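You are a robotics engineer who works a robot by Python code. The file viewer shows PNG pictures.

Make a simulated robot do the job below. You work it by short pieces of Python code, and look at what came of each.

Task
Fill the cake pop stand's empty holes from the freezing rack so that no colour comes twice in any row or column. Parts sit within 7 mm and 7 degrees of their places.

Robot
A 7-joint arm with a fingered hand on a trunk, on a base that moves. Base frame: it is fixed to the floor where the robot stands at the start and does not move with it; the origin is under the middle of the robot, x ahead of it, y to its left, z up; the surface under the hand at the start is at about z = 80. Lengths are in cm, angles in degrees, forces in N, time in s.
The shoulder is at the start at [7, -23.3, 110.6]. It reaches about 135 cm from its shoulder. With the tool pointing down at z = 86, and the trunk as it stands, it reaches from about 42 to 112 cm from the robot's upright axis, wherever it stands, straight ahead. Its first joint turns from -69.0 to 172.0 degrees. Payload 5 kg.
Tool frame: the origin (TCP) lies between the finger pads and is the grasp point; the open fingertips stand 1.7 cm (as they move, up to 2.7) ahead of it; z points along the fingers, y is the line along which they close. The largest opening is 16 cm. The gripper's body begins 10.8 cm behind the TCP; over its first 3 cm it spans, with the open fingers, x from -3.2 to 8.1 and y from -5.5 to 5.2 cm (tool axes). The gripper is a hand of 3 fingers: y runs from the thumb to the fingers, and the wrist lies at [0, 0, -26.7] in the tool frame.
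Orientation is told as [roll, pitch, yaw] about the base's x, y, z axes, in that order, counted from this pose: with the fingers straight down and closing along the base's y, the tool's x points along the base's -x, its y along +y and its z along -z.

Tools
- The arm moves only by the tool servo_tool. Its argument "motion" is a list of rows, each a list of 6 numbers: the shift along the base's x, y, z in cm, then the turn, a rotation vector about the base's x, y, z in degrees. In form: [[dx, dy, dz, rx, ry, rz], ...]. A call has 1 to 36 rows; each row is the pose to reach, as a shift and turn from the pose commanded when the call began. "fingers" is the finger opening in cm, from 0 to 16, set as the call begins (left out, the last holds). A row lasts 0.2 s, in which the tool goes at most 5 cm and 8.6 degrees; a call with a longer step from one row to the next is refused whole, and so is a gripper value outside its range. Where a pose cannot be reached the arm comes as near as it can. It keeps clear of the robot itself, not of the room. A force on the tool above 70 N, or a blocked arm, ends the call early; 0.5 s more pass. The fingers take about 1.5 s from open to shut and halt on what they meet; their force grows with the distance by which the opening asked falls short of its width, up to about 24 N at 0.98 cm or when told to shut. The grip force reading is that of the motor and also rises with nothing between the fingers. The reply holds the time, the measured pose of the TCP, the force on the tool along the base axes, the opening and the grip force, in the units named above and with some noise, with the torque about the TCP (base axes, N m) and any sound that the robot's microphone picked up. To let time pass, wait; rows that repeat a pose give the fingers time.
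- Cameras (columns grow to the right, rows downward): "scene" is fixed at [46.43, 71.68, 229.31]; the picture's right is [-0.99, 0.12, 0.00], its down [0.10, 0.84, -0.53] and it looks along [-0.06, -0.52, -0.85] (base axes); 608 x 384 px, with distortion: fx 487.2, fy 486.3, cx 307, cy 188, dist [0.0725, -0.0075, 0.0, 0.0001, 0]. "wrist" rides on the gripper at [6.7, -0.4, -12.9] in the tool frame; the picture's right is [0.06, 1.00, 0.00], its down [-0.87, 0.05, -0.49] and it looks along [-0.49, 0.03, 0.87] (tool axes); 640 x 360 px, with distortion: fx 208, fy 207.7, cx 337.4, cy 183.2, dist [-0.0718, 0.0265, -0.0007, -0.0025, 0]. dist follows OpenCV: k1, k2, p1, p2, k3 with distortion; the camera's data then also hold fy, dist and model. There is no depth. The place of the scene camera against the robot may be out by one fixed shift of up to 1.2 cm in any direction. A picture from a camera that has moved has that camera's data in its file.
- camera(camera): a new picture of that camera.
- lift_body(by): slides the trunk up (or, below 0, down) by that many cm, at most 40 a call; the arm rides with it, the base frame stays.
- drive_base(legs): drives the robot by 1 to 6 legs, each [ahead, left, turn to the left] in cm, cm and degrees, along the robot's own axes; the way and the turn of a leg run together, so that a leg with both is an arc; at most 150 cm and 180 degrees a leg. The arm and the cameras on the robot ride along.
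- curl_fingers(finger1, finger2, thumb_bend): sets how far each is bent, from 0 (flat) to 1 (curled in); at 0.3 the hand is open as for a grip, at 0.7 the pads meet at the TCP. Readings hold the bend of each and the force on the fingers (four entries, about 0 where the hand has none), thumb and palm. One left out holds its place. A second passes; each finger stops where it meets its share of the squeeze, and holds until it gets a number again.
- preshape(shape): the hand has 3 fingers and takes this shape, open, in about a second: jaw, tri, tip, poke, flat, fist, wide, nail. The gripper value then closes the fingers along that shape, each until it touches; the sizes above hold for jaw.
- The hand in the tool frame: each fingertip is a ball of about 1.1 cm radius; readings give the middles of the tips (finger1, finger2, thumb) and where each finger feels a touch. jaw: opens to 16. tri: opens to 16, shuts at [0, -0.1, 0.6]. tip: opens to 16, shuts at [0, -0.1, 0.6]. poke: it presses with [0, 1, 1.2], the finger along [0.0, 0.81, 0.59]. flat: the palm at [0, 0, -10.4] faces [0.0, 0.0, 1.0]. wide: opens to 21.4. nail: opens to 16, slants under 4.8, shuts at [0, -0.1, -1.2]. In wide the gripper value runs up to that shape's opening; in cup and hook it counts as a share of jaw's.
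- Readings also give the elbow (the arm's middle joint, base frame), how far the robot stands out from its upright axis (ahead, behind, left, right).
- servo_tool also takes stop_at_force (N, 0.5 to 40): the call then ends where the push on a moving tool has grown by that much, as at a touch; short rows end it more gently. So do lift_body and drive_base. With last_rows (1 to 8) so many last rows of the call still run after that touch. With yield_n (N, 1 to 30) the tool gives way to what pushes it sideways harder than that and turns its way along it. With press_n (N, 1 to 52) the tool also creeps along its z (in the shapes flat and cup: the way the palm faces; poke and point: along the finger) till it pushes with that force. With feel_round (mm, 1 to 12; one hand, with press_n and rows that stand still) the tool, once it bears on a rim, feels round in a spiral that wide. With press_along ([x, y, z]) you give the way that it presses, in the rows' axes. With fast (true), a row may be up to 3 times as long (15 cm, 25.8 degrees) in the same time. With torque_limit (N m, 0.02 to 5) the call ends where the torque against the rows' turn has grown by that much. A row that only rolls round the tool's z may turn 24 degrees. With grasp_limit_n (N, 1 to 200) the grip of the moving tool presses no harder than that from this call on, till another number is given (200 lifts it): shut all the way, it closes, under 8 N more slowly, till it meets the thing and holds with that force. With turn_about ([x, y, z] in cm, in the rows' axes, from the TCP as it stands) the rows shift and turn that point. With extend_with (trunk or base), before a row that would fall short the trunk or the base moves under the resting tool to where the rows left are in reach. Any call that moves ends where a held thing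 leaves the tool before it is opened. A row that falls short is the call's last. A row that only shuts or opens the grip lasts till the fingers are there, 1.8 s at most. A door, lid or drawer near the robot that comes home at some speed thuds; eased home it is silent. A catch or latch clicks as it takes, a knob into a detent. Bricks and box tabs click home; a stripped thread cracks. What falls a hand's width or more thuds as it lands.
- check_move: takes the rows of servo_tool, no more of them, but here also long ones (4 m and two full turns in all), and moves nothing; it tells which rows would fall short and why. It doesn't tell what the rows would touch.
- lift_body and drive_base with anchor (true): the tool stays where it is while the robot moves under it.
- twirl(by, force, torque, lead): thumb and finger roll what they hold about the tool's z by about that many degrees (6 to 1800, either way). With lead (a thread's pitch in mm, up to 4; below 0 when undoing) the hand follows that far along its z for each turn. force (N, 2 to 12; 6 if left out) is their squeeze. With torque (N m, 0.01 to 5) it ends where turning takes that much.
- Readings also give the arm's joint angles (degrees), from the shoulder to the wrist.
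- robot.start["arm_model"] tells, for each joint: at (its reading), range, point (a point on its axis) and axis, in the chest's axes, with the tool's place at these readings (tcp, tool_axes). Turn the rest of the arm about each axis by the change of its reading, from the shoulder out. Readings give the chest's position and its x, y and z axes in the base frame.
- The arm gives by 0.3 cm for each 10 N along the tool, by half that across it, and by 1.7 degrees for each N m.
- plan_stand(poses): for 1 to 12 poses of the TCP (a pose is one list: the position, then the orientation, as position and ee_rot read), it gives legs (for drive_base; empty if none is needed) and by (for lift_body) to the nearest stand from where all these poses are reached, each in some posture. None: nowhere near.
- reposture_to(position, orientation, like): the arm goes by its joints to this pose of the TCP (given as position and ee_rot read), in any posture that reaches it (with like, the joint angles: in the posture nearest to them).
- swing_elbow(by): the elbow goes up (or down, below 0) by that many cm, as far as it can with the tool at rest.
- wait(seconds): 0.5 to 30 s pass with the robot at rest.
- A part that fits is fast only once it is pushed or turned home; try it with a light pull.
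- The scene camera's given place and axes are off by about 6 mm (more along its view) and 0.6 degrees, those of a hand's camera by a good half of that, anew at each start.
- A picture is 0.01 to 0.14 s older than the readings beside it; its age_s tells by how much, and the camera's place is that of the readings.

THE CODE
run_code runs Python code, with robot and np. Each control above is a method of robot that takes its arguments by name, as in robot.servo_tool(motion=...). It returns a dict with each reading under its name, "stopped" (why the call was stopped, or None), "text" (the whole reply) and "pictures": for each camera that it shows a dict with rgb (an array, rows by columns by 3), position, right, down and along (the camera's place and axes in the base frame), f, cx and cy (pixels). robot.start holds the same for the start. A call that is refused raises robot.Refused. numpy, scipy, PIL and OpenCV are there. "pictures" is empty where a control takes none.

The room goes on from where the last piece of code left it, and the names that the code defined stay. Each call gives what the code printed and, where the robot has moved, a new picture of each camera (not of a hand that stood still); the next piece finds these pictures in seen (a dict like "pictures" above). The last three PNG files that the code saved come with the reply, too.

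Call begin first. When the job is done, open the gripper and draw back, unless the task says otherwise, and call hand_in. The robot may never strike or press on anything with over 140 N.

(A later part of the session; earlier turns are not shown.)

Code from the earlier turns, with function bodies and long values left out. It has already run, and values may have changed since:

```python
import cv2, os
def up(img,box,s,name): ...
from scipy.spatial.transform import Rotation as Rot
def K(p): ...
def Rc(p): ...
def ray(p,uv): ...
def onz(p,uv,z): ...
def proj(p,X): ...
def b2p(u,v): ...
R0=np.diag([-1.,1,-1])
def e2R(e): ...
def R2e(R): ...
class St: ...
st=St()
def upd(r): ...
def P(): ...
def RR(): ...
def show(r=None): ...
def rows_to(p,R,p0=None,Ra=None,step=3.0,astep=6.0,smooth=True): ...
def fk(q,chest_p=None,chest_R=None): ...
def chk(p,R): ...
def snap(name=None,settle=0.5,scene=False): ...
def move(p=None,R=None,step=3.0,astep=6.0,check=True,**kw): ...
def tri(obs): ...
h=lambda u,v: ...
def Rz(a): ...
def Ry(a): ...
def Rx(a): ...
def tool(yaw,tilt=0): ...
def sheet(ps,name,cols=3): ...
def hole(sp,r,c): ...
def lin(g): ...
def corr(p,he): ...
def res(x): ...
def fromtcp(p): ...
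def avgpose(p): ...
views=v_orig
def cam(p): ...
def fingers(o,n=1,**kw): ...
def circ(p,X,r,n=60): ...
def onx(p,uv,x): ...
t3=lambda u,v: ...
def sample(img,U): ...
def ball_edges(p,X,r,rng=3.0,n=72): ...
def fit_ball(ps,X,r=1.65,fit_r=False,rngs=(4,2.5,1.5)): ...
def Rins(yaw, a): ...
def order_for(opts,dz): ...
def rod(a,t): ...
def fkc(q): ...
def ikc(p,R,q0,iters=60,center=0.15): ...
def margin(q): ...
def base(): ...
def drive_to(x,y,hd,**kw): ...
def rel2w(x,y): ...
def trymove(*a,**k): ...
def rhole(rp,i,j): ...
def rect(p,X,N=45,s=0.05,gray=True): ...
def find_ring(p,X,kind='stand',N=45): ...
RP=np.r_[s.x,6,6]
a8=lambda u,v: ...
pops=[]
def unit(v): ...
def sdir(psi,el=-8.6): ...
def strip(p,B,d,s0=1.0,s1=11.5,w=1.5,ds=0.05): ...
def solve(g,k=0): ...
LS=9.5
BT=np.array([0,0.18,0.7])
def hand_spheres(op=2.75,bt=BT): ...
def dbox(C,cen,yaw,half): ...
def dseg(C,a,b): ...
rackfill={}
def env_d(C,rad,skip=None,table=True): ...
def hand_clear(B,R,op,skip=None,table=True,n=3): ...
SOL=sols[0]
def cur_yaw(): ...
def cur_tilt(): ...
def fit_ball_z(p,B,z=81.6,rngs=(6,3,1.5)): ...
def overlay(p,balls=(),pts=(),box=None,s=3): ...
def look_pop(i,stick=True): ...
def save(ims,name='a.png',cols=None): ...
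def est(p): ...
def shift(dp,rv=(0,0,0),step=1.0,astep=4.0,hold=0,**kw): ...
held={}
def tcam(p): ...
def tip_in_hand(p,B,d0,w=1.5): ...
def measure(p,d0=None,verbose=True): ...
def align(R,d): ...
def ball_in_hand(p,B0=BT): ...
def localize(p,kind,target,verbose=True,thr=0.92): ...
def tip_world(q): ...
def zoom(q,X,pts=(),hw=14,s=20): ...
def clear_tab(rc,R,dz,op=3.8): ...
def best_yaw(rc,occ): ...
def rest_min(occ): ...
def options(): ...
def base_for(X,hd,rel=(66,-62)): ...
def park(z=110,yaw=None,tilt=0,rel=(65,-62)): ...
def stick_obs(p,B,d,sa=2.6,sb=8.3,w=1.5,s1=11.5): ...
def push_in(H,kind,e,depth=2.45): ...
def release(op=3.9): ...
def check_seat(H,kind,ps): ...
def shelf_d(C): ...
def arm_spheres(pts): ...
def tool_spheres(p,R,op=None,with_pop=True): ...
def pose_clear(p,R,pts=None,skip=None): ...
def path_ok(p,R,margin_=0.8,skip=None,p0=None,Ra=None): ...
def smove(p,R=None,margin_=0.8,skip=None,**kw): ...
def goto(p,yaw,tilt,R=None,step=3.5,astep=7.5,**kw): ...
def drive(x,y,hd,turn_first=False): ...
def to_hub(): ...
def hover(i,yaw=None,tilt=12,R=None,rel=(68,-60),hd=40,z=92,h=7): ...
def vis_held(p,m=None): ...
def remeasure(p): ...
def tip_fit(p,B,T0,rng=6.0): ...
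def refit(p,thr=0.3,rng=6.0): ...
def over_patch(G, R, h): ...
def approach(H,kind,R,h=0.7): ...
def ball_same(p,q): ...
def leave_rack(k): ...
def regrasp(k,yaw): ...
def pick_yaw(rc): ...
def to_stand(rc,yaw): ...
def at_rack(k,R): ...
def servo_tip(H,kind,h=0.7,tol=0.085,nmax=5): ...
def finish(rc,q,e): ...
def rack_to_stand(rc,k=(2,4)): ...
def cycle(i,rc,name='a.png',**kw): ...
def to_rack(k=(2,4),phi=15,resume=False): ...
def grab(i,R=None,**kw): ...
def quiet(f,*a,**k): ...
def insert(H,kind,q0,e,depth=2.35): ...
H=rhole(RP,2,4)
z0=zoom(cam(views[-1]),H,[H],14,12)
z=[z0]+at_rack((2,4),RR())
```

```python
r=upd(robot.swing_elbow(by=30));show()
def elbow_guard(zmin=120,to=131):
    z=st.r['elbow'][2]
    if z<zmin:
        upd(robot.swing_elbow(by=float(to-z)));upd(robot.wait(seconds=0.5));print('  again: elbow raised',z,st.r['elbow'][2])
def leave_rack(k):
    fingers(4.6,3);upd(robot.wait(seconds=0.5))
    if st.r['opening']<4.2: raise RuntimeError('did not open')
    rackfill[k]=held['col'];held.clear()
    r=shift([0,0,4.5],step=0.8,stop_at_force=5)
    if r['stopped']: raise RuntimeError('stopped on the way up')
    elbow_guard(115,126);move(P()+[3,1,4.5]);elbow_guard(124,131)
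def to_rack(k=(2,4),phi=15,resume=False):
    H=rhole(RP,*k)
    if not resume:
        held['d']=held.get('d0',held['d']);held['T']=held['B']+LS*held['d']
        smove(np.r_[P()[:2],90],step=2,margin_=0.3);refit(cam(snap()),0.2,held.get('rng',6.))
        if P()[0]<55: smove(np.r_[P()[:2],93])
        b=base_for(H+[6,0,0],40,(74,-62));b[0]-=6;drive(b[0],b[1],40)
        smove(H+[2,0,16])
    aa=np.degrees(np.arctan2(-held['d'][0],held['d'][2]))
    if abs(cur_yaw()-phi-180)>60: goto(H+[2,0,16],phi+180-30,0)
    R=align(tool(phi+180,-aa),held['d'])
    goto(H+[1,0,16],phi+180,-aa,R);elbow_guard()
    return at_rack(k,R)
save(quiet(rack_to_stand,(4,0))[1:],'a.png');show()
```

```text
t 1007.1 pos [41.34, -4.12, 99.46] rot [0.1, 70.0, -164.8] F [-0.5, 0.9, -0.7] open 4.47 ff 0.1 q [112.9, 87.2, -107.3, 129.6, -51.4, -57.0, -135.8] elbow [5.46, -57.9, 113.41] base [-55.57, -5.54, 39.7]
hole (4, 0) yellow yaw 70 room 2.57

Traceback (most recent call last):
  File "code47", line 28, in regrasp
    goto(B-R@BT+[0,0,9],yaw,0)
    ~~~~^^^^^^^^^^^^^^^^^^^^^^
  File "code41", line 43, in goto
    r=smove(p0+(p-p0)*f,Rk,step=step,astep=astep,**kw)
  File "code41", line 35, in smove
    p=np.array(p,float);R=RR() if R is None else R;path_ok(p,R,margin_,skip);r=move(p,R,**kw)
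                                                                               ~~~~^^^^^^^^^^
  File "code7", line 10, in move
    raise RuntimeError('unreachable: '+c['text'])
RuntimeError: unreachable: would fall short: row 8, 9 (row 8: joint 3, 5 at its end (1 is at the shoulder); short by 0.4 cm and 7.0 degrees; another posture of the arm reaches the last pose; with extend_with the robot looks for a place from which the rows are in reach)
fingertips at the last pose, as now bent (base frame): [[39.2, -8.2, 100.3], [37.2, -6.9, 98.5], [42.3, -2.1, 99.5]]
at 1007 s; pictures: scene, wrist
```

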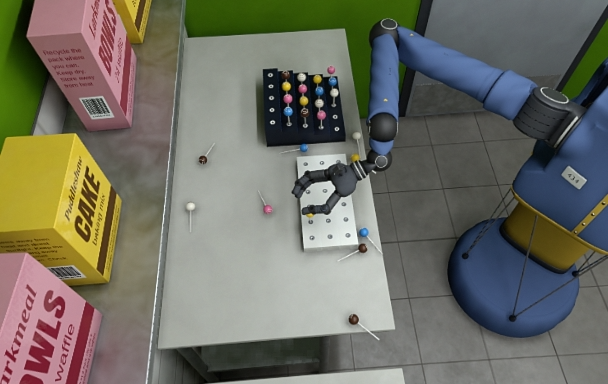

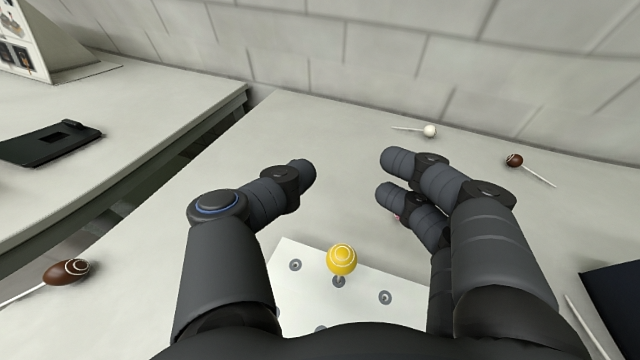

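```python
qa=np.array(st.r['joint angles']);qb=np.array([-10.6,111.3,3.7,131.2,-37.9,-53.9,-126.0])
for f in np.linspace(0,1,7):
    a,b,c,d=fk(qa*(1-f)+qb*f);print(a.round(0),c[3].round(0),c[4].round(0),c[5].round(0))
```

```text
[ 41.  -4. 100.] [  5. -58. 113.] [ 15. -16. 116.] [ 16. -10. 109.]
[41. -8. 97.] [  3. -60. 112.] [ 15. -20. 114.] [ 17. -13. 107.]
[ 41. -13.  97.] [ -0. -63. 113.] [ 15. -23. 113.] [ 17. -17. 107.]
[ 41. -16.  98.] [ -2. -64. 117.] [ 14. -25. 115.] [ 17. -19. 107.]
[ 41. -16. 100.] [ -2. -63. 123.] [ 14. -24. 116.] [ 16. -19. 109.]
[ 41. -12. 102.] [  0. -60. 128.] [ 14. -21. 118.] [ 16. -16. 110.]
[ 40.  -3. 101.] [  4. -54. 131.] [ 14. -15. 118.] [ 15. -10. 110.]
at 1007 s; pictures: none, as the robot has not moved
```

```python
r=upd(robot.lift_body(by=14));show()
r=upd(robot.reposture_to(position=[float(x) for x in P()],orientation=[float(x) for x in st.r['ee_rot']],like=[float(x) for x in qb]));show()
```

```text
t 1009.3 pos [41.23, -4.22, 113.5] rot [0.1, 70.0, -164.8] F [0.3, -0.2, 0.0] open 4.47 ff 0.1 q [111.7, 87.3, -106.0, 129.7, -51.4, -56.9, -135.8] elbow [5.06, -57.89, 126.96] base [-55.57, -5.54, 39.7]
t 1020.3 pos [41.24, -4.25, 113.45] rot [-0.5, 70.0, -165.3] F [-0.4, 0.5, 0.3] open 4.47 ff 0.1 q [-10.2, 109.1, 2.4, 130.1, -35.1, -54.1, -128.6] elbow [4.18, -55.02, 143.25] base [-55.57, -5.54, 39.7]
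at 1020 s; pictures: scene, wrist
```

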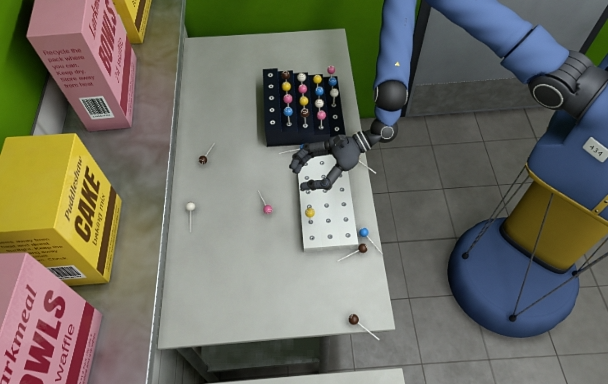

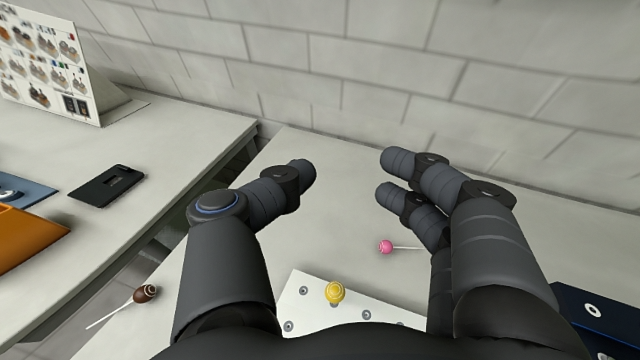

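```python
r=upd(robot.lift_body(by=-14));upd(robot.wait(seconds=0.5));show();print(st.r['chest position'])
def elbow_guard(zmin=120,to=131):
    z=st.r['elbow'][2]
    if st.r['joint angles'][1]<96: raise RuntimeError('shoulder near straight')
    if z<zmin:
        upd(robot.swing_elbow(by=float(to-z)));upd(robot.wait(seconds=0.5));print('  again: elbow raised',z,st.r['elbow'][2])
save(quiet(rack_to_stand,(4,0))[1:],'a.png');show()
```

```text
t 1023.1 pos [41.21, -4.3, 99.61] rot [-0.4, 70.0, -165.2] F [0.3, -0.9, -0.1] open 4.47 ff 0.1 q [-10.1, 109.1, 2.2, 130.0, -34.8, -54.1, -128.9] elbow [4.36, -55.08, 129.18] base [-55.57, -5.54, 39.7]
[-54.92, -5.65, 111.64]
hole (4, 0) yellow yaw 70 room 2.57
  grip 2.24 [2.1, 3.8, 0.0, 0.0, 6.5, 0.0] [0.29, -0.29, 0.08]
  inserted: tip-hole [ 0.01  0.11 -2.39] F [0.5, -0.16, -0.37] rings 2
  ball unchanged 0.95
  seated ball-hole [([-0.03, -0.02, 7.0], 0.88), ([-0.04, -0.02, 7.0], 0.99)]
t 1065.6 pos [47.35, -68.39, 106.42] rot [-1.0, -2.0, 69.9] F [0.2, -0.1, 0.4] open 3.72 ff 0.2 q [-15.1, 136.8, 6.1, 98.9, -63.8, 41.6, -31.5] elbow [2.41, -75.8, 150.55] base [-28.72, -18.55, 9.5]
at 1066 s; pictures: scene, wrist, a.png
```

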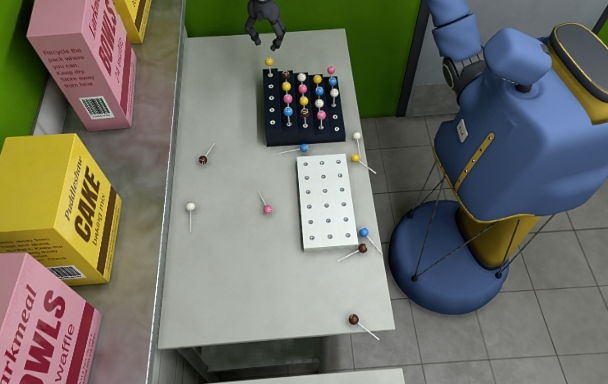

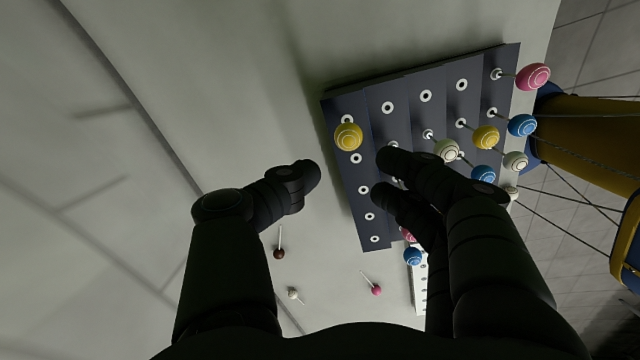

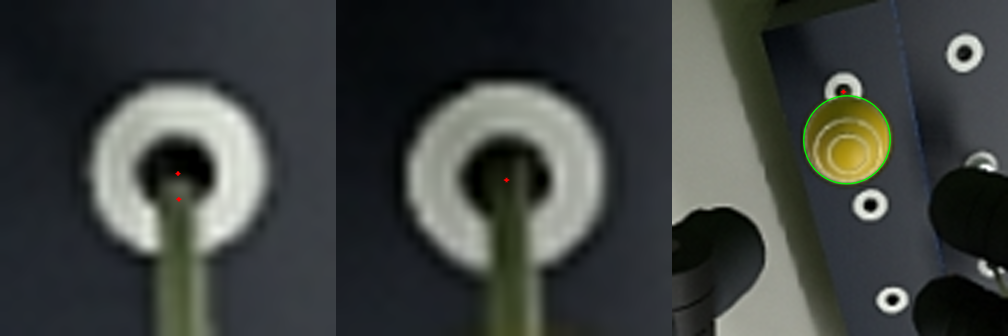

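```python
def grasp_room(i,R,op=4.2,bt=BT,up=(0,0,1)):
    o=pops[i];worst=(9,None);d=sdir(o['psi'],o.get('el',-8.6))
    for op_,dz in((op,0),(2.4,0),(op,1.5),(op,3.2)):
        S=hand_spheres(op_,bt);C=S[:,:3]@R.T+o['B']+np.array(up)*dz;D=env_d(C,S[:,3],i)
        D['table']+=0.35;D['own']=float((dseg(C,o['B']+1.6*d,o['B']+LS*d)-S[:,3]-0.2).min())+0.15
        if dz>0: D['ball']=float((np.linalg.norm(C-o['B'],axis=1)-S[:,3]-1.6).min())+0.3
        k=min(D,key=D.get)
        if D[k]<worst[0]: worst=(round(D[k],2),k)
    return worst
def Rg(yaw,t,s): return Rz(yaw)@Ry(-t)@Rx(s)@R0
def search(i,op=4.2,n=6):
    out=[]
    for yaw in range(-180,180,10):
        for t in(-14,0,14):
            for s in(-20,-10,0,10,20):
                w=grasp_room(i,Rg(yaw,t,s),op);out.append((w[0],w[1],yaw,t,s))
    out.sort(key=lambda x:-x[0]+0.002*(abs(x[3])+abs(x[4])));seen_=[];res_=[]
    for x in out:
        if sum(abs((x[2]-y+180)%360-180)<25 for y in seen_)<2: res_.append(x);seen_.append(x[2])
        if len(res_)>=n: break
    return res_
for i in(1,14,15,16,17): print(i,pops[i]['B'],round(pops[i]['psi']),search(i))
```

```text
1 [ 37.51 -37.65  81.6 ] 3 [(0.41, 'own', -80, 14, 10), (0.37, 'own', -90, 14, 10), (0.11, 'stand', 60, -14, 0), (0.08, 'table', 70, -14, -10), (-0.07, 'own', 100, -14, -10), (-0.11, 'table', -110, 14, 20)]
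14 [22.7   5.83 81.6 ] 19 [(0.13, 'rack', 0, 0, -10), (0.05, 15, 0, 14, -10), (-0.0, 15, 140, -14, 10), (-0.08, 'rack', 150, 0, 10), (-0.11, 'rack', -60, 14, -10), (-0.16, 15, 90, 0, 0)]
15 [21.39  0.09 81.6 ] 122 [(0.02, 14, 160, 0, -10), (-0.02, 14, 170, 0, -10), (-0.13, 14, 10, 0, 10), (-0.11, 'table', 10, 14, 20), (-0.37, 'rack', -170, -14, 20), (-0.41, 'table', 140, -14, -20)]
16 [ 19.18 -30.7   81.6 ] 134 [(0.45, 'table', -180, 0, 10), (0.45, 'table', 160, 0, 10), (0.46, 'table', 40, -14, 10), (0.42, 'own', 40, 0, 10), (0.38, 'own', -170, 14, 0), (0.17, 17, 150, 0, 0)]
17 [ 16.89 -40.85  81.6 ] 89 [(0.82, 'own', 130, 0, 0), (0.58, 'table', 120, -14, 0), (0.45, 'table', 0, 0, 10), (0.46, 'table', 0, 14, 10), (0.38, 'own', 150, 0, -10), (0.12, 'own', 160, 0, -10)]
at 1066 s; pictures: none, as the robot has not moved
```

```python
to_hub();p0=hover(12);o=pops[12]
p=grab(12);v=vis_held(p);held['rng']=8.;print(held['d'],held['d0']);show()
save([overlay(p0,[o['B']],[o['B']+LS*sdir(o['psi'])],(270,90,430,250),3)]+v)
```

```text
pop 12 B [29.63 28.9  81.6 ] d [-0.02  0.09  0.  ] q 0.81 psi 137.6 (2.0) sc 24.2 w0 -0.00 se 8.48
  clearance table 0.29
  clearance table 0.29
pop 12 B [29.58 28.88 81.6 ] d [-0.05 -0.02  0.  ] q 0.79
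pop 12 B [29.6  28.89 81.6 ] d [0.02 0.01 0.  ] q 0.81
pop 12 B [29.61 28.86 81.6 ] d [ 0.01 -0.03  0.  ] q 0.82
  ball in tool [0.08 0.27 0.72]
  grip 2.29 [3.8, 3.8, 0.0, 0.0, 8.3, 0.0] [0.18, -0.36, 0.09]
in hand B [-0.    0.27  0.84] q 0.66 T [-8.5   0.34  5.09] d [-0.895, 0.008, 0.447] moved 5.6 deg  sc 32.9 step 99 w0 0.00 se 9.96
[-0.89  0.01  0.45] [-0.94 -0.    0.35]
t 1087.5 pos [29.79, 28.86, 85.1] rot [-0.3, -12.3, 137.5] F [-0.3, -0.1, -0.8] open 2.27 ff 8.1 q [-31.0, 127.2, 7.7, 98.3, -50.6, 37.7, -65.0] elbow [3.02, -2.51, 139.45] base [-61.18, 31.66, 40.1]
at 1088 s; pictures: scene, wrist, a.png
```

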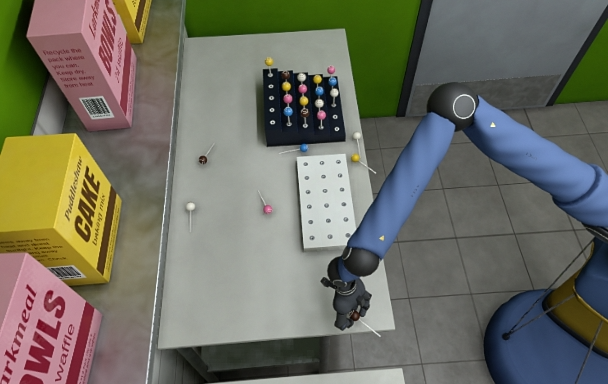

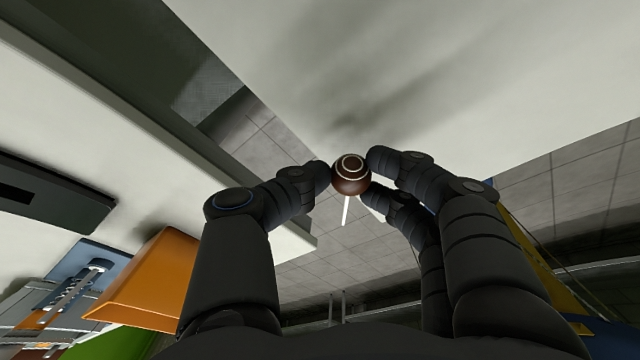

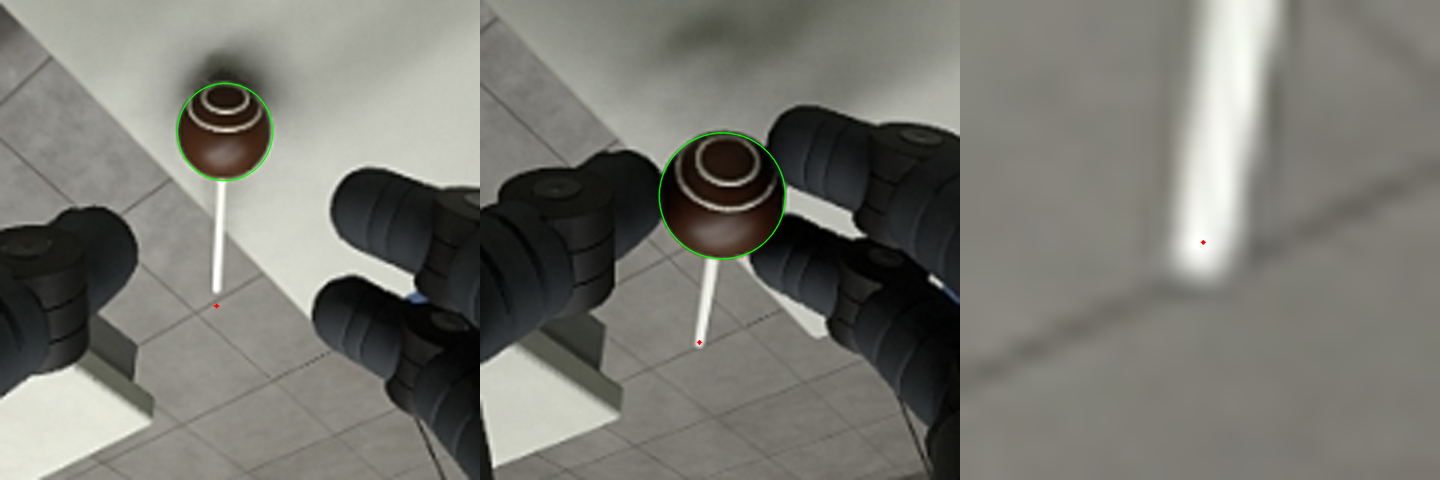

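```python
held['d0']=held['d'].copy();held['rng']=6.
def rest(rc,name='a.png'):
    z=to_rack()[2:];show();z+=rack_to_stand(rc)[2:];save([cv2.resize(a,(224,224),interpolation=cv2.INTER_AREA) for a in z],name)
quiet(rest,(1,0));show()
print([v['q'] for v in views[-14:-10]])
```

```text
inserted: tip-hole [ 0.05 -0.07 -2.26] F [0.06, 0.13, -0.59] rings 2
  ball unchanged 0.97
hole (1, 0) brown yaw 90 room 1.09
  grip 2.22 [2.2, 4.0, 0.1, 0.0, 6.5, 0.1] [-0.02, 0.07, 0.04]
  inserted: tip-hole [ 0.08 -0.02 -2.41] F [-0.03, -0.08, 1.27] rings 2
  ball unchanged 0.97
  seated ball-hole [([-0.16, -0.23, 7.0], 0.89), ([-0.17, -0.2, 7.0], 0.78)]
t 1163.3 pos [29.3, -67.92, 101.5] rot [-1.7, -1.5, 90.3] F [-0.1, 1.0, 0.8] open 3.82 ff 0.0 q [-13.6, 132.2, 3.9, 102.8, -63.1, 36.3, -49.7] elbow [-14.37, -77.85, 147.77] base [-46.34, -18.34, 11.4]
[[-13.6, 111.0, -0.8, 129.2, -31.5, -51.3, -127.2], [-13.8, 111.1, -0.6, 129.0, -31.4, -51.2, -127.2], [-16.9, 109.1, -0.7, 128.6, -26.9, -53.4, -131.6], [-35.9, 130.7, 23.7, 89.8, -69.8, 31.5, -23.6]]
at 1163 s; pictures: scene, wrist, a.png
```

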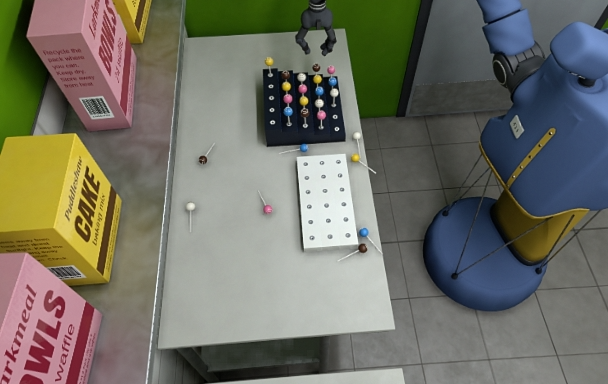

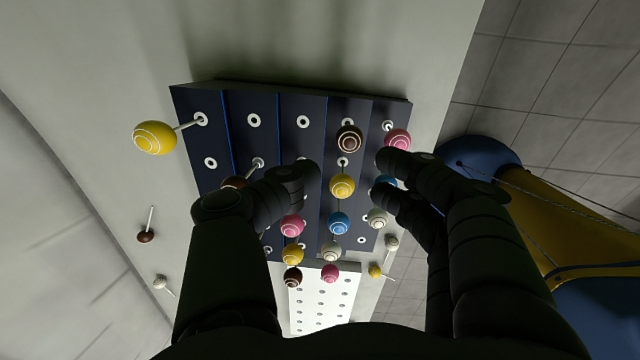

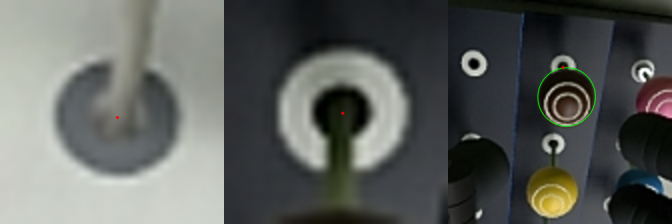

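```python
print([(a,b,c,d) for a,b,c,d,_ in options()])
from scipy.optimize import minimize
def opt_grasp(i,x0,op=4.0):
    f=lambda x:-grasp_room_f(i,Rg(*x),op)
    s=minimize(f,x0,method='Nelder-Mead',options=dict(initial_simplex=np.array(x0)+np.vstack([np.zeros(3),np.eye(3)*6]),xatol=0.3,fatol=0.003,maxfev=150));return s.x,-s.fun
def grasp_D(i,R,op=4.0,bt=BT):
    o=pops[i];d=sdir(o['psi'],o.get('el',-8.6));out={}
    for op_,dz in((op,0),(2.4,0),(op,1.5),(op,3.2),(op,6)):
        S=hand_spheres(op_,bt);C=S[:,:3]@R.T+o['B']+[0,0,dz];D=env_d(C,S[:,3],i)
        D['own']=float((dseg(C,o['B']+1.6*d,o['B']+LS*d)-S[:,3]-0.2).min())
        if dz>0: D['ball']=float((np.linalg.norm(C-o['B'],axis=1)-S[:,3]-1.6).min())
        for k,v in D.items(): out[k]=min(out.get(k,9),v)
    return out
def grasp_room_f(i,R,op=4.0):
    D=grasp_D(i,R,op);D['table']+=0.3;D['own']+=0.15;D['ball']+=0.2;return min(D.values())
def rep(i,x,op=4.0):
    R=Rg(*x);D=grasp_D(i,R,op);print(i,np.round(x,1),[(k,round(v,2)) for k,v in sorted(D.items(),key=lambda t:t[1])[:6]],'d',R.T@sdir(pops[i]['psi']))
for x0 in[(-85,14,10),(60,-14,0),(70,-14,-10),(50,-14,0)]:
    x,v=opt_grasp(1,x0);rep(1,x)
```

```text
[(1.12, (4, 1), 'pink', 1.81), (1.12, (3, 0), 'white', 1.3), (1.12, (2, 0), 'blue', 1.7), (1.12, (0, 3), 'brown', 1.16), (1.09, (4, 4), 'white', 3.5), (1.09, (4, 3), 'blue', 3.5), (1.09, (4, 2), 'brown', 3.5), (0.63, (0, 4), 'yellow', 3.26)]
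1 [-84.   21.    8.6] [('table', 0.22), ('own', 0.37), ('ball', 0.84), ('stand', 1.29), ('rack', 1.31), ((2, 4), 3.44)] d [-0.    0.95  0.31]
1 [ 60.6 -13.1  -2.3] [('own', 0.12), ('table', 0.15), ('stand', 0.27), ((2, 4), 0.27), ('rack', 0.27), ('ball', 0.72)] d [-0.55 -0.84  0.06]
1 [ 61.1 -12.4  -4.5] [('table', 0.06), ('own', 0.13), ('rack', 0.28), ((2, 4), 0.28), ('stand', 0.41), ('ball', 0.68)] d [-0.54 -0.84  0.1 ]
1 [ 60.7 -13.1  -2.5] [('own', 0.12), ('table', 0.14), ('rack', 0.27), ((2, 4), 0.28), ('stand', 0.29), ('ball', 0.71)] d [-0.54 -0.84  0.06]
at 1163 s; pictures: none, as the robot has not moved
```

```python
def hover2(i,x,hd=40,z=101,h=7,rel=(68,-60),op=4.2):
    o=pops[i];R=Rg(*x)
    park(z,x[0],0,rel=(65,-60));fingers(op,2)
    bx=base_for(o['B'],hd,rel);drive(bx[0],bx[1],hd)
    goto(o['B']-R@BT+[0,0,h+6],x[0],x[1],R,skip=i)
    smove(o['B']-R@BT+[0,0,h],R,skip=i,step=1.5)
    return look_pop(i)
to_hub()
x1=(-86,18,8);rep(1,x1,4.2)
p0=hover2(1,x1,hd=25,z=106);show();o=pops[1]
save([overlay(p0,[o['B']],[o['B']+LS*sdir(o['psi'])],(220,40,520,260),4)])
```

```text
1 [-86  18   8] [('table', 0.23), ('own', 0.31), ('ball', 0.94), ('stand', 1.17), ('rack', 1.6), ((2, 4), 2.82)] d [0.02 0.96 0.29]
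pop 1 B [ 37.55 -37.65  81.6 ] d [0.03 0.   0.  ] q 0.77 psi 2.1 (-0.6) sc 21.4 w0 -0.04 se 9.59
t 1184.2 pos [37.17, -37.14, 89.05] rot [7.9, -18.0, -86.2] F [-0.3, -0.3, -0.4] open 4.08 ff 0.0 q [-33.2, 136.0, 16.8, 110.4, -67.2, 11.6, 155.0] elbow [5.97, -54.28, 144.3] base [-49.17, -12.3, 24.9]
at 1184 s; pictures: scene, wrist, a.png
```

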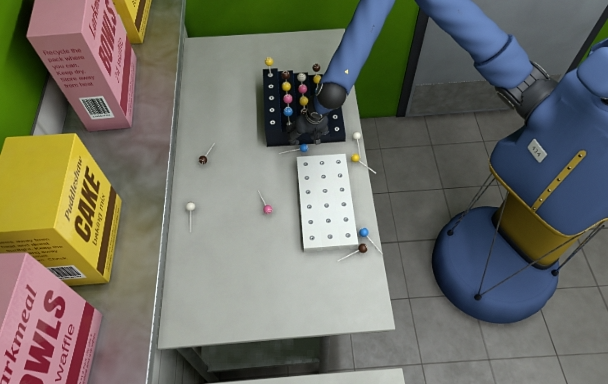

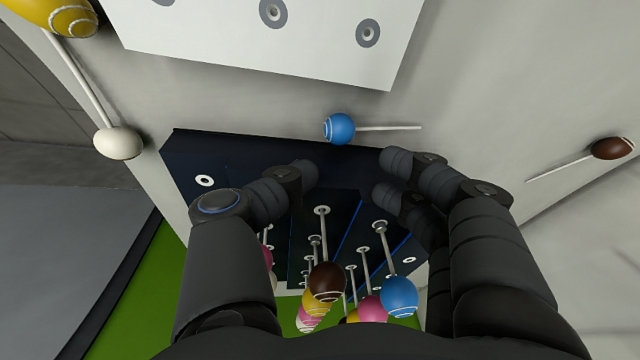

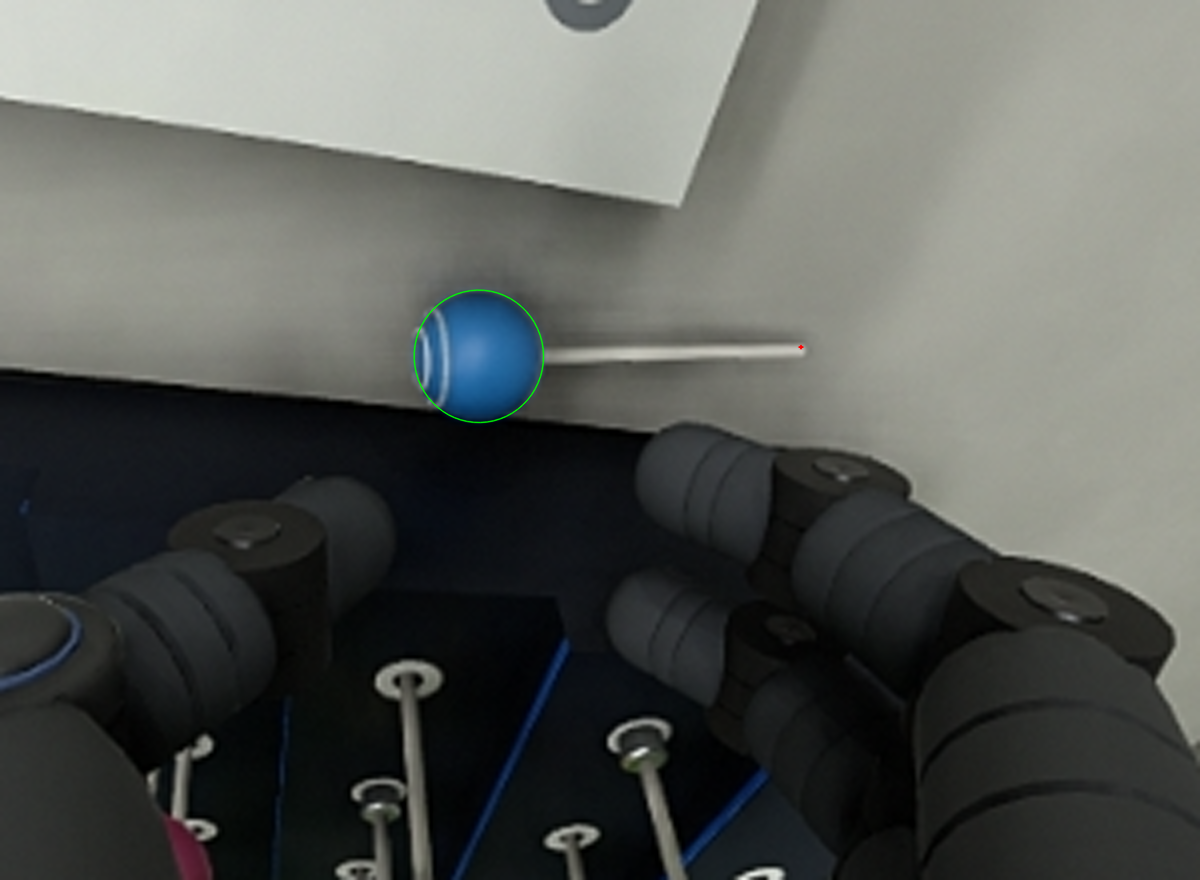

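```python
def grab2(i,x,op=4.2,bt=None,up=None,lift=None):
    o=pops[i];R=Rg(*x);bt=BT if bt is None else bt;up=np.array([0,0,1.]) if up is None else np.array(up)/up[2]
    if abs(st.r['opening']-op)>0.25: fingers(op,3)
    smove(o['B']-R@bt+up*3.6,R,skip=i,margin_=0.05,step=1.5)
    for dz in(2.0,0.8,0):
        p=look_pop(i,False);t,Re=est(p);d=o['B']-Re@bt+up*dz-t
        if np.linalg.norm((d-up*d[2])[:2])>0.7: raise RuntimeError('offset')
        r=shift(d,step=0.3,stop_at_force=3.5)
        if r['stopped']: raise RuntimeError('touch on the way down')
    p=look_pop(i,False);t,Re=est(p);b=Re.T@(o['B']-t);print('  ball in tool',b,st.r['finger forces'])
    if abs(b[0]-bt[0])>0.18 or abs(b[1]-bt[1])>0.3 or b[2]-bt[2]>0.22:
        d=o['B']-Re@bt-t;d[2]=max(d[2],-0.15);shift(d,step=0.3);p=look_pop(i,False);t,Re=est(p);print('  ball in tool',Re.T@(o['B']-t))
    fingers(0,3,grasp_limit_n=8);upd(robot.wait(seconds=0.8));print('  grip',st.r['opening'],st.r['finger forces'],st.r['mean force'])
    if not 2.0<st.r['opening']<2.9: raise RuntimeError('bad grip')
    r=shift(up*4 if lift is None else lift,step=0.4,stop_at_force=5);p2=cam(snap())
    held.clear();held.update(B=BT.copy(),d=Re.T@sdir(o['psi'],o.get('el',-8.6)),col=o['col'],i=i,x=x);held['T']=held['B']+LS*held['d'];o['gone']=True
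    print('  ball in hand',ball_in_hand(p2),st.r['opening'])
    return p,p2
x1=(-87,18,8);R=Rg(*x1);pa,pb=grab2(1,x1,up=unit(-R[:,2]*[0,1,1]+[0,0,0.3]));show()
save([overlay(tcam(p),[],[held['T']],(250,100,520,260),3) for p in(pa,pb)])
```

```text
pop 1 B [ 37.51 -37.56  81.6 ] d [-0.03  0.09  0.  ] q 0.79
pop 1 B [ 37.46 -37.58  81.6 ] d [-0.05 -0.02  0.  ] q 0.79
pop 1 B [ 37.48 -37.64  81.6 ] d [ 0.02 -0.06  0.  ] q 0.82
STOPPED: stopped in row 3: the force on the tool changed by as much as was asked; the commanded pose now lies on the row's line, as far along as the tool got
Traceback (most recent call last):
  File "code67", line 20, in <module>
    x1=(-87,18,8);R=Rg(*x1);pa,pb=grab2(1,x1,up=unit(-R[:,2]*[0,1,1]+[0,0,0.3]));show()
                                  ~~~~~^^^^^^^^^^^^^^^^^^^^^^^^^^^^^^^^^^^^^^^^^
  File "code67", line 10, in grab2
    if r['stopped']: raise RuntimeError('touch on the way down')
                     ^^^^^^^^^^^^^^^^^^^^^^^^^^^^^^^^^^^^^^^^^^^
RuntimeError: touch on the way down
at 1192 s; pictures: scene, wrist
```

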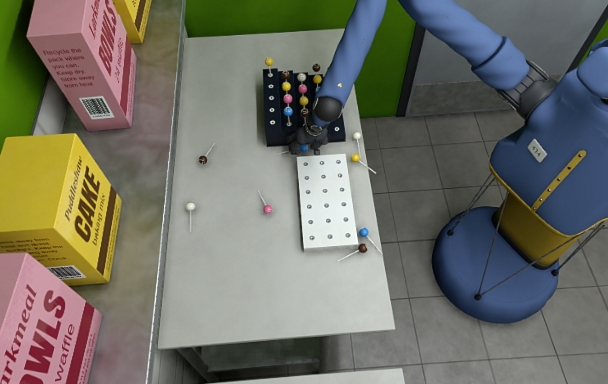

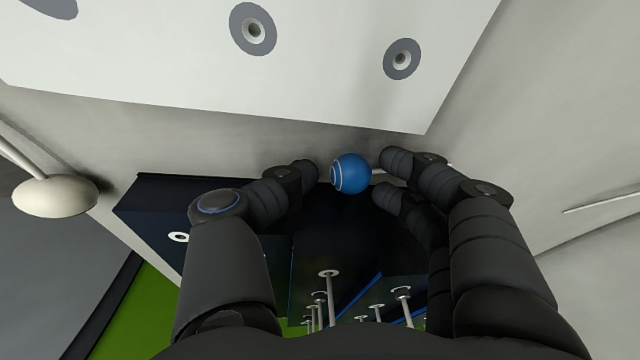

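```python
print(st.r['text'])
p=look_pop(1,False);t,Re=est(p);print(Re.T@(pops[1]['B']-t),t,st.r['mean force'],st.r['finger forces'],st.r.get('touch'))
print([(t+Re@np.array(f)).round(2) for f in st.r['fingertips']])
save([overlay(p,[pops[1]['B']],[],(250,100,520,260),4)])
```

```text
t: 1191.8
position: [36.99, -37.46, 82.49]
ee_rot: [7.8, -18.0, -86.6]
ft_force: [0.8, 0.5, 0.1]
wrist_torque: [-0.05, 0.0, 0.0]
opening: 4.14
finger_force: 0.0
shape: jaw
bend: [0.59, 0.6, 0.59]
finger forces: [0.1, 0.0, 0.0, 0.0, 0.4, 0.0]
fingertips: [[1.48, 3.23, 0.65], [-1.47, 3.12, 0.75], [0.06, -3.21, 0.48]]
touch: [-, -, [0.73, -3.67, 1.82]]
joint angles: [-40.1, 132.7, 19.9, 110.2, -67.2, 6.0, 156.5]
elbow: [9.06, -55.26, 139.46]
joints allow a turn about the tool's z of: [20.0, -330.0]
trunk travel left (down, up): [-50.9, 43.1]
robot x, y, heading: [-49.17, -12.3, 24.9]
stands out: [76.0, 28.0, 28.0, 74.6]
chest position: [-48.84, -12.64, 111.82]
chest axes: [[0.9065, 0.4222, -0.0037], [-0.4222, 0.9065, 0.0051], [0.0055, -0.0031, 1.0]]
stopped in row 3: the force on the tool changed by as much as was asked; the commanded pose now lies on the row's line, as far along as the tool got
pop 1 B [ 37.5  -37.59  81.6 ] d [0.02 0.05 0.  ] q 0.86
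[0.11 0.27 0.88] [ 37.1  -37.46  82.42] [0.18, 0.04, 0.45] [0.0, 0.0, 0.1, 0.1, 0.3, 0.1] None
[array([ 40.3 , -35.93,  81.77]), array([ 40.37, -38.77,  82.58]), array([ 34.  , -37.88,  81.54])]
at 1192 s; pictures: scene, wrist, a.png
```

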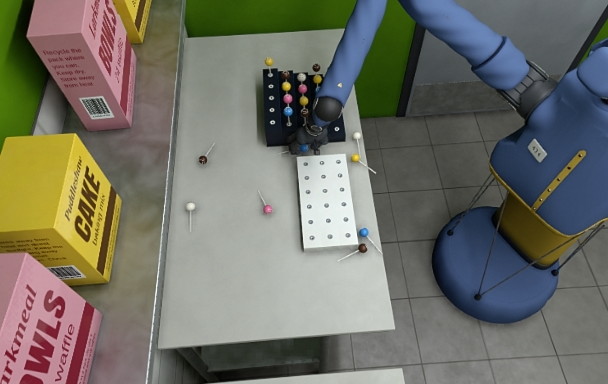

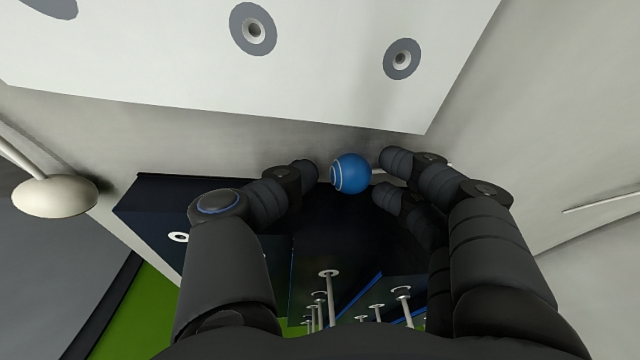

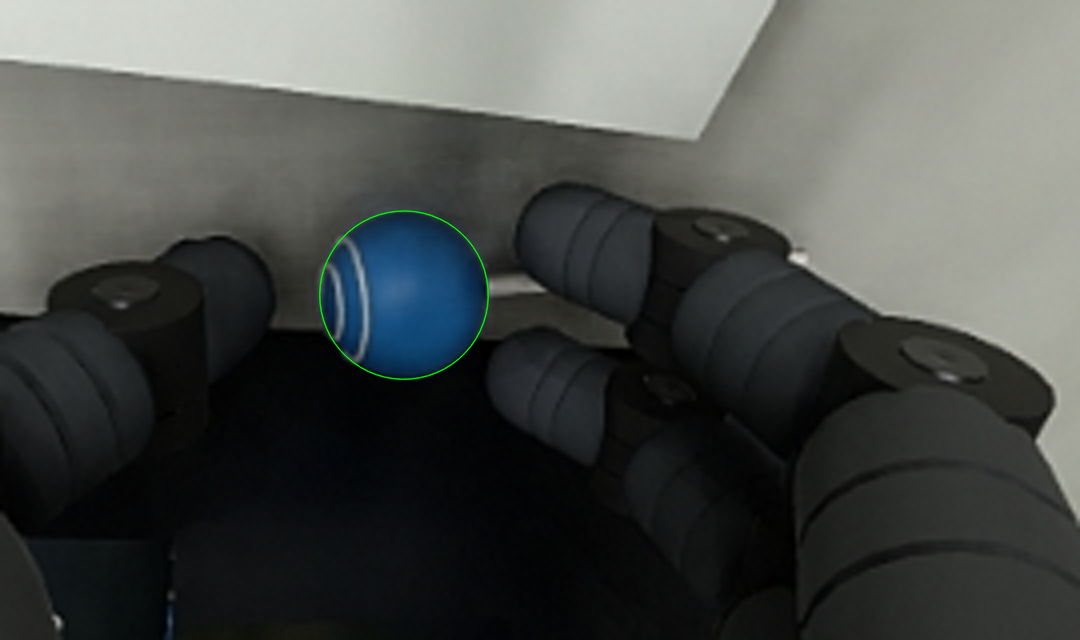

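```python
def close_lift(i,x,lift):
    o=pops[i];t,Re=est(cam(snap()))
    fingers(0,3,grasp_limit_n=8);upd(robot.wait(seconds=0.8));print('  grip',st.r['opening'],st.r['finger forces'],st.r['mean force'])
    if not 2.0<st.r['opening']<2.9: raise RuntimeError('bad grip')
    r=shift(lift,step=0.4,stop_at_force=6);p2=cam(snap())
    held.clear();held.update(B=BT.copy(),d=Re.T@sdir(o['psi'],o.get('el',-8.6)),col=o['col'],i=i,x=x);o['gone']=True
    B,qf=ball_in_hand(p2);held['B']=B;held['T']=B+LS*held['d'];print('  ball in hand',B,qf,st.r['opening'])
    return p2
p2=close_lift(1,x1,[0,1.0,4]);show()
save([overlay(tcam(p2),[held['B']],[held['T']],(250,100,520,260),3)])
```

```text
grip 2.34 [2.8, 2.9, 0.0, 0.0, 6.3, 0.1] [0.04, -0.12, 0.06]
  ball in hand [-0.    0.21  1.04] 0.6944444444444444 2.34
t 1199.0 pos [37.37, -36.34, 86.44] rot [7.8, -18.0, -86.6] F [0.1, 0.2, -0.4] open 2.34 ff 7.8 q [-37.3, 134.0, 20.7, 109.9, -69.3, 9.2, 156.0] elbow [7.81, -54.86, 141.65] base [-49.17, -12.3, 24.9]
at 1199 s; pictures: scene, wrist, a.png
```

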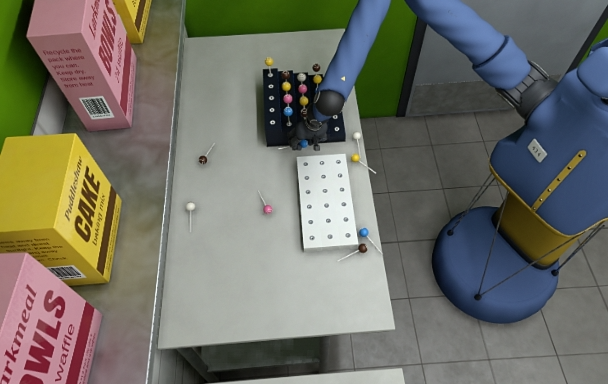

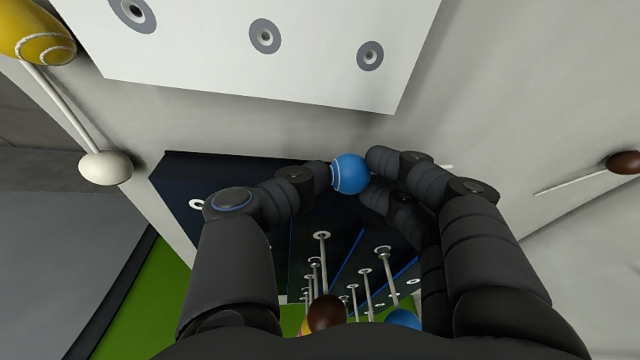

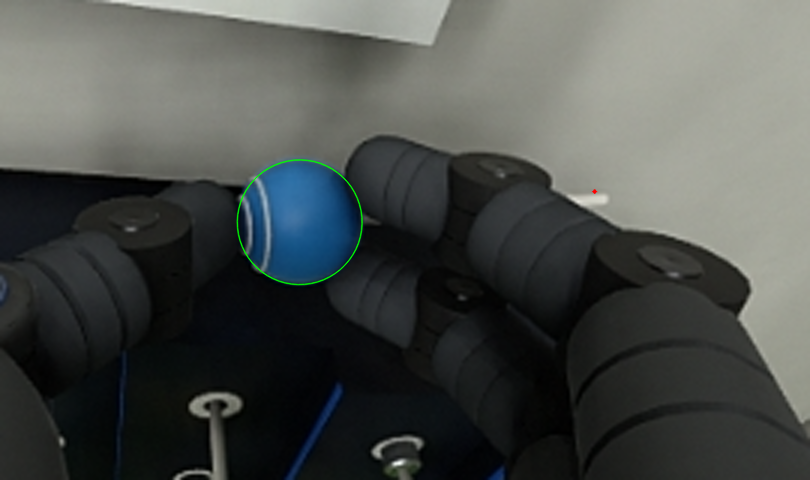

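```python
def put_down(XY=(54,6),yaw=None,hd=40):
    i=held['i'];o=pops[i];x=held['x'];yaw=x[0] if yaw is None else yaw
    bx=base_for(XY,hd,(68,-60));drive(bx[0],bx[1],hd)
    # an upright hand, leaned just so that the stick slopes as it does on the table
    R=tool(yaw,0);w=R@held['d'];psi=np.degrees(np.arctan2(w[1],w[0]));w2=sdir(psi,-8.0)
    ax=np.cross(w,w2);R=Rot.from_rotvec(unit(ax)*np.arcsin(np.linalg.norm(ax))).as_matrix()@R
    B=np.r_[XY,81.6];goto(B-R@held['B']+[0,0,9],yaw,0,R)
    smove(B-R@held['B']+[0,0,1.5],R,step=1.5,margin_=0.3)
    t,Re=est(cam(snap()));d=B+[0,0,0.03]-Re@held['B']-t;d[:2]=0
    r=shift(d,step=0.12,stop_at_force=2.5);t,Re=est(cam(snap()));Bw=t+Re@held['B'];print('  laid at',Bw,st.r['mean force'])
    fingers(4.2,3);upd(robot.wait(seconds=0.8));w=Re@held['d'];held.clear()
    o.update(B=np.r_[Bw[:2],81.6],psi=np.degrees(np.arctan2(w[1],w[0])),gone=False);o.pop('el',None)
    r=shift([0,0,3.5],step=0.4,stop_at_force=4);shift([0,0,4],step=1.5)
    return look_pop(i)
smove(P()+[0,4,7],margin_=0.5,step=1.5)
smove(P()+[3,12,0])
p=put_down((54,6),yaw=0);o=pops[1];show()
save([overlay(p,[o['B']],[o['B']+LS*sdir(o['psi'])],(220,40,520,260),3)])
```

```text
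laid at [53.83  5.99 81.53] [-0.06, 0.42, -0.1]
pop 1 B [53.68  5.95 81.6 ] d [-0.15 -0.04  0.  ] q 0.89 psi 91.0 (-0.7) sc 20.5 w0 -0.00 se 9.70
t 1220.3 pos [53.94, 5.75, 90.3] rot [8.4, 0.2, 0.2] F [0.8, 0.1, -1.0] open 4.11 ff 0.1 q [-25.8, 120.4, 16.4, 103.2, -62.5, 26.2, 71.7] elbow [26.18, -31.94, 136.81] base [-37.19, 8.06, 39.9]
at 1220 s; pictures: scene, wrist, a.png
```

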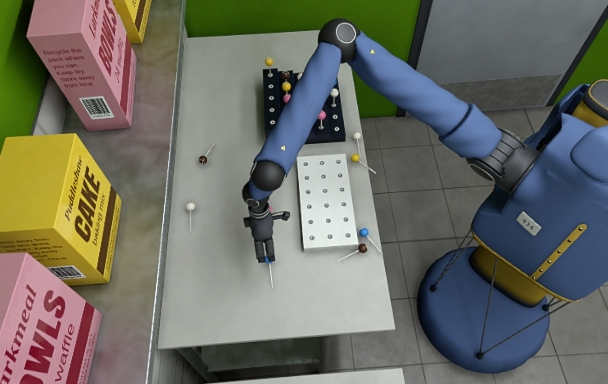

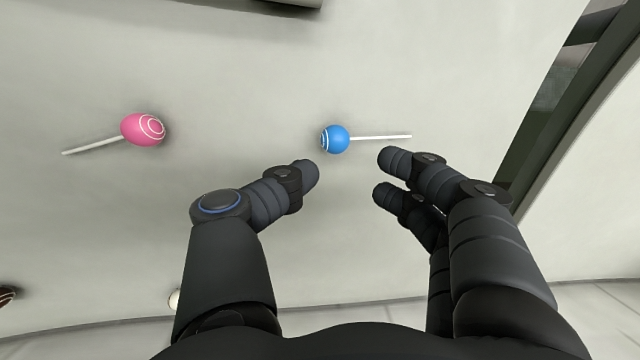

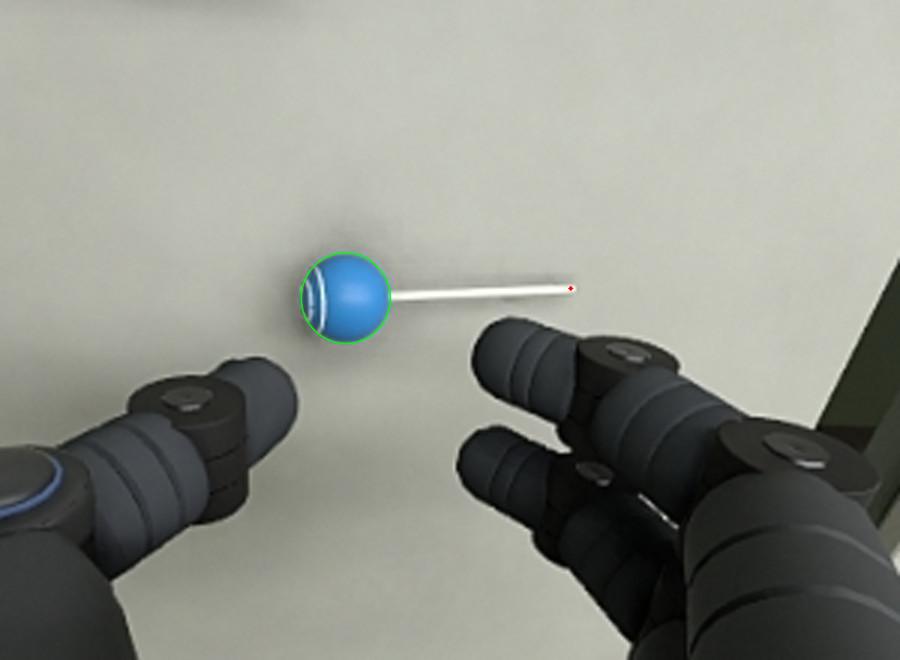

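```python
def from_here(i,rc,name='a.png'):
    assert pops[i]['col']==SOL[rc];print('=== pop',i,'->',rc)
    o=pops[i];R=tool(o['psi'],12);fingers(4.6,2);goto(o['B']-R@BT+[0,0,7],o['psi'],12,skip=i);look_pop(i);grab(i);rest(rc,name)
quiet(from_here,1,(2,0),'a.png')
quiet(cycle,5,(3,0),'b.png');show()
```

```text
=== pop 1 -> (2, 0)
  grip 2.26 [2.8, 3.6, 0.1, 0.1, 6.7, 0.0] [0.54, -0.21, 0.18]
  inserted: tip-hole [-0.1   0.12 -2.45] F [-0.29, -0.42, 0.04] rings 1
  ball unchanged 0.98
hole (2, 0) blue yaw 90 room 1.09
  grip 2.21 [2.2, 4.4, 0.0, 0.0, 7.4, 0.0] [0.63, -0.05, 0.3]
  inserted: tip-hole [ 0.09 -0.07 -2.34] F [0.03, 0.1, -0.08] rings 1
  ball unchanged 0.98
  seated ball-hole [([0.11, 0.23, 7.0], 0.68), ([0.13, 0.21, 7.0], 0.81)]
=== pop 5 -> (3, 0)

Traceback (most recent call last):
  File "code54", line 6, in quiet
    with contextlib.redirect_stdout(buf): r=f(*a,**k)
                                            ~^^^^^^^^
  File "code51", line 5, in cycle
    to_hub();p0=hover(i,**kw);p=grab(i)
                ~~~~~^^^^^^^^
  File "code41", line 69, in hover
    bx=base_for(o['B'],hd,rel);bx[0]=min(bx[0],-17);drive(bx[0],bx[1],hd)
                                                    ~~~~~^^^^^^^^^^^^^^^^
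  File "code41", line 54, in drive
    if worst[0]<2.0: raise RuntimeError(f'drive too close: {worst}')
                     ^^^^^^^^^^^^^^^^^^^^^^^^^^^^^^^^^^^^^^^^^^^^^^^
RuntimeError: drive too close: (-0.169453679563901, 'arm-shelf')
at 1319 s; pictures: scene, wrist, a.png
```

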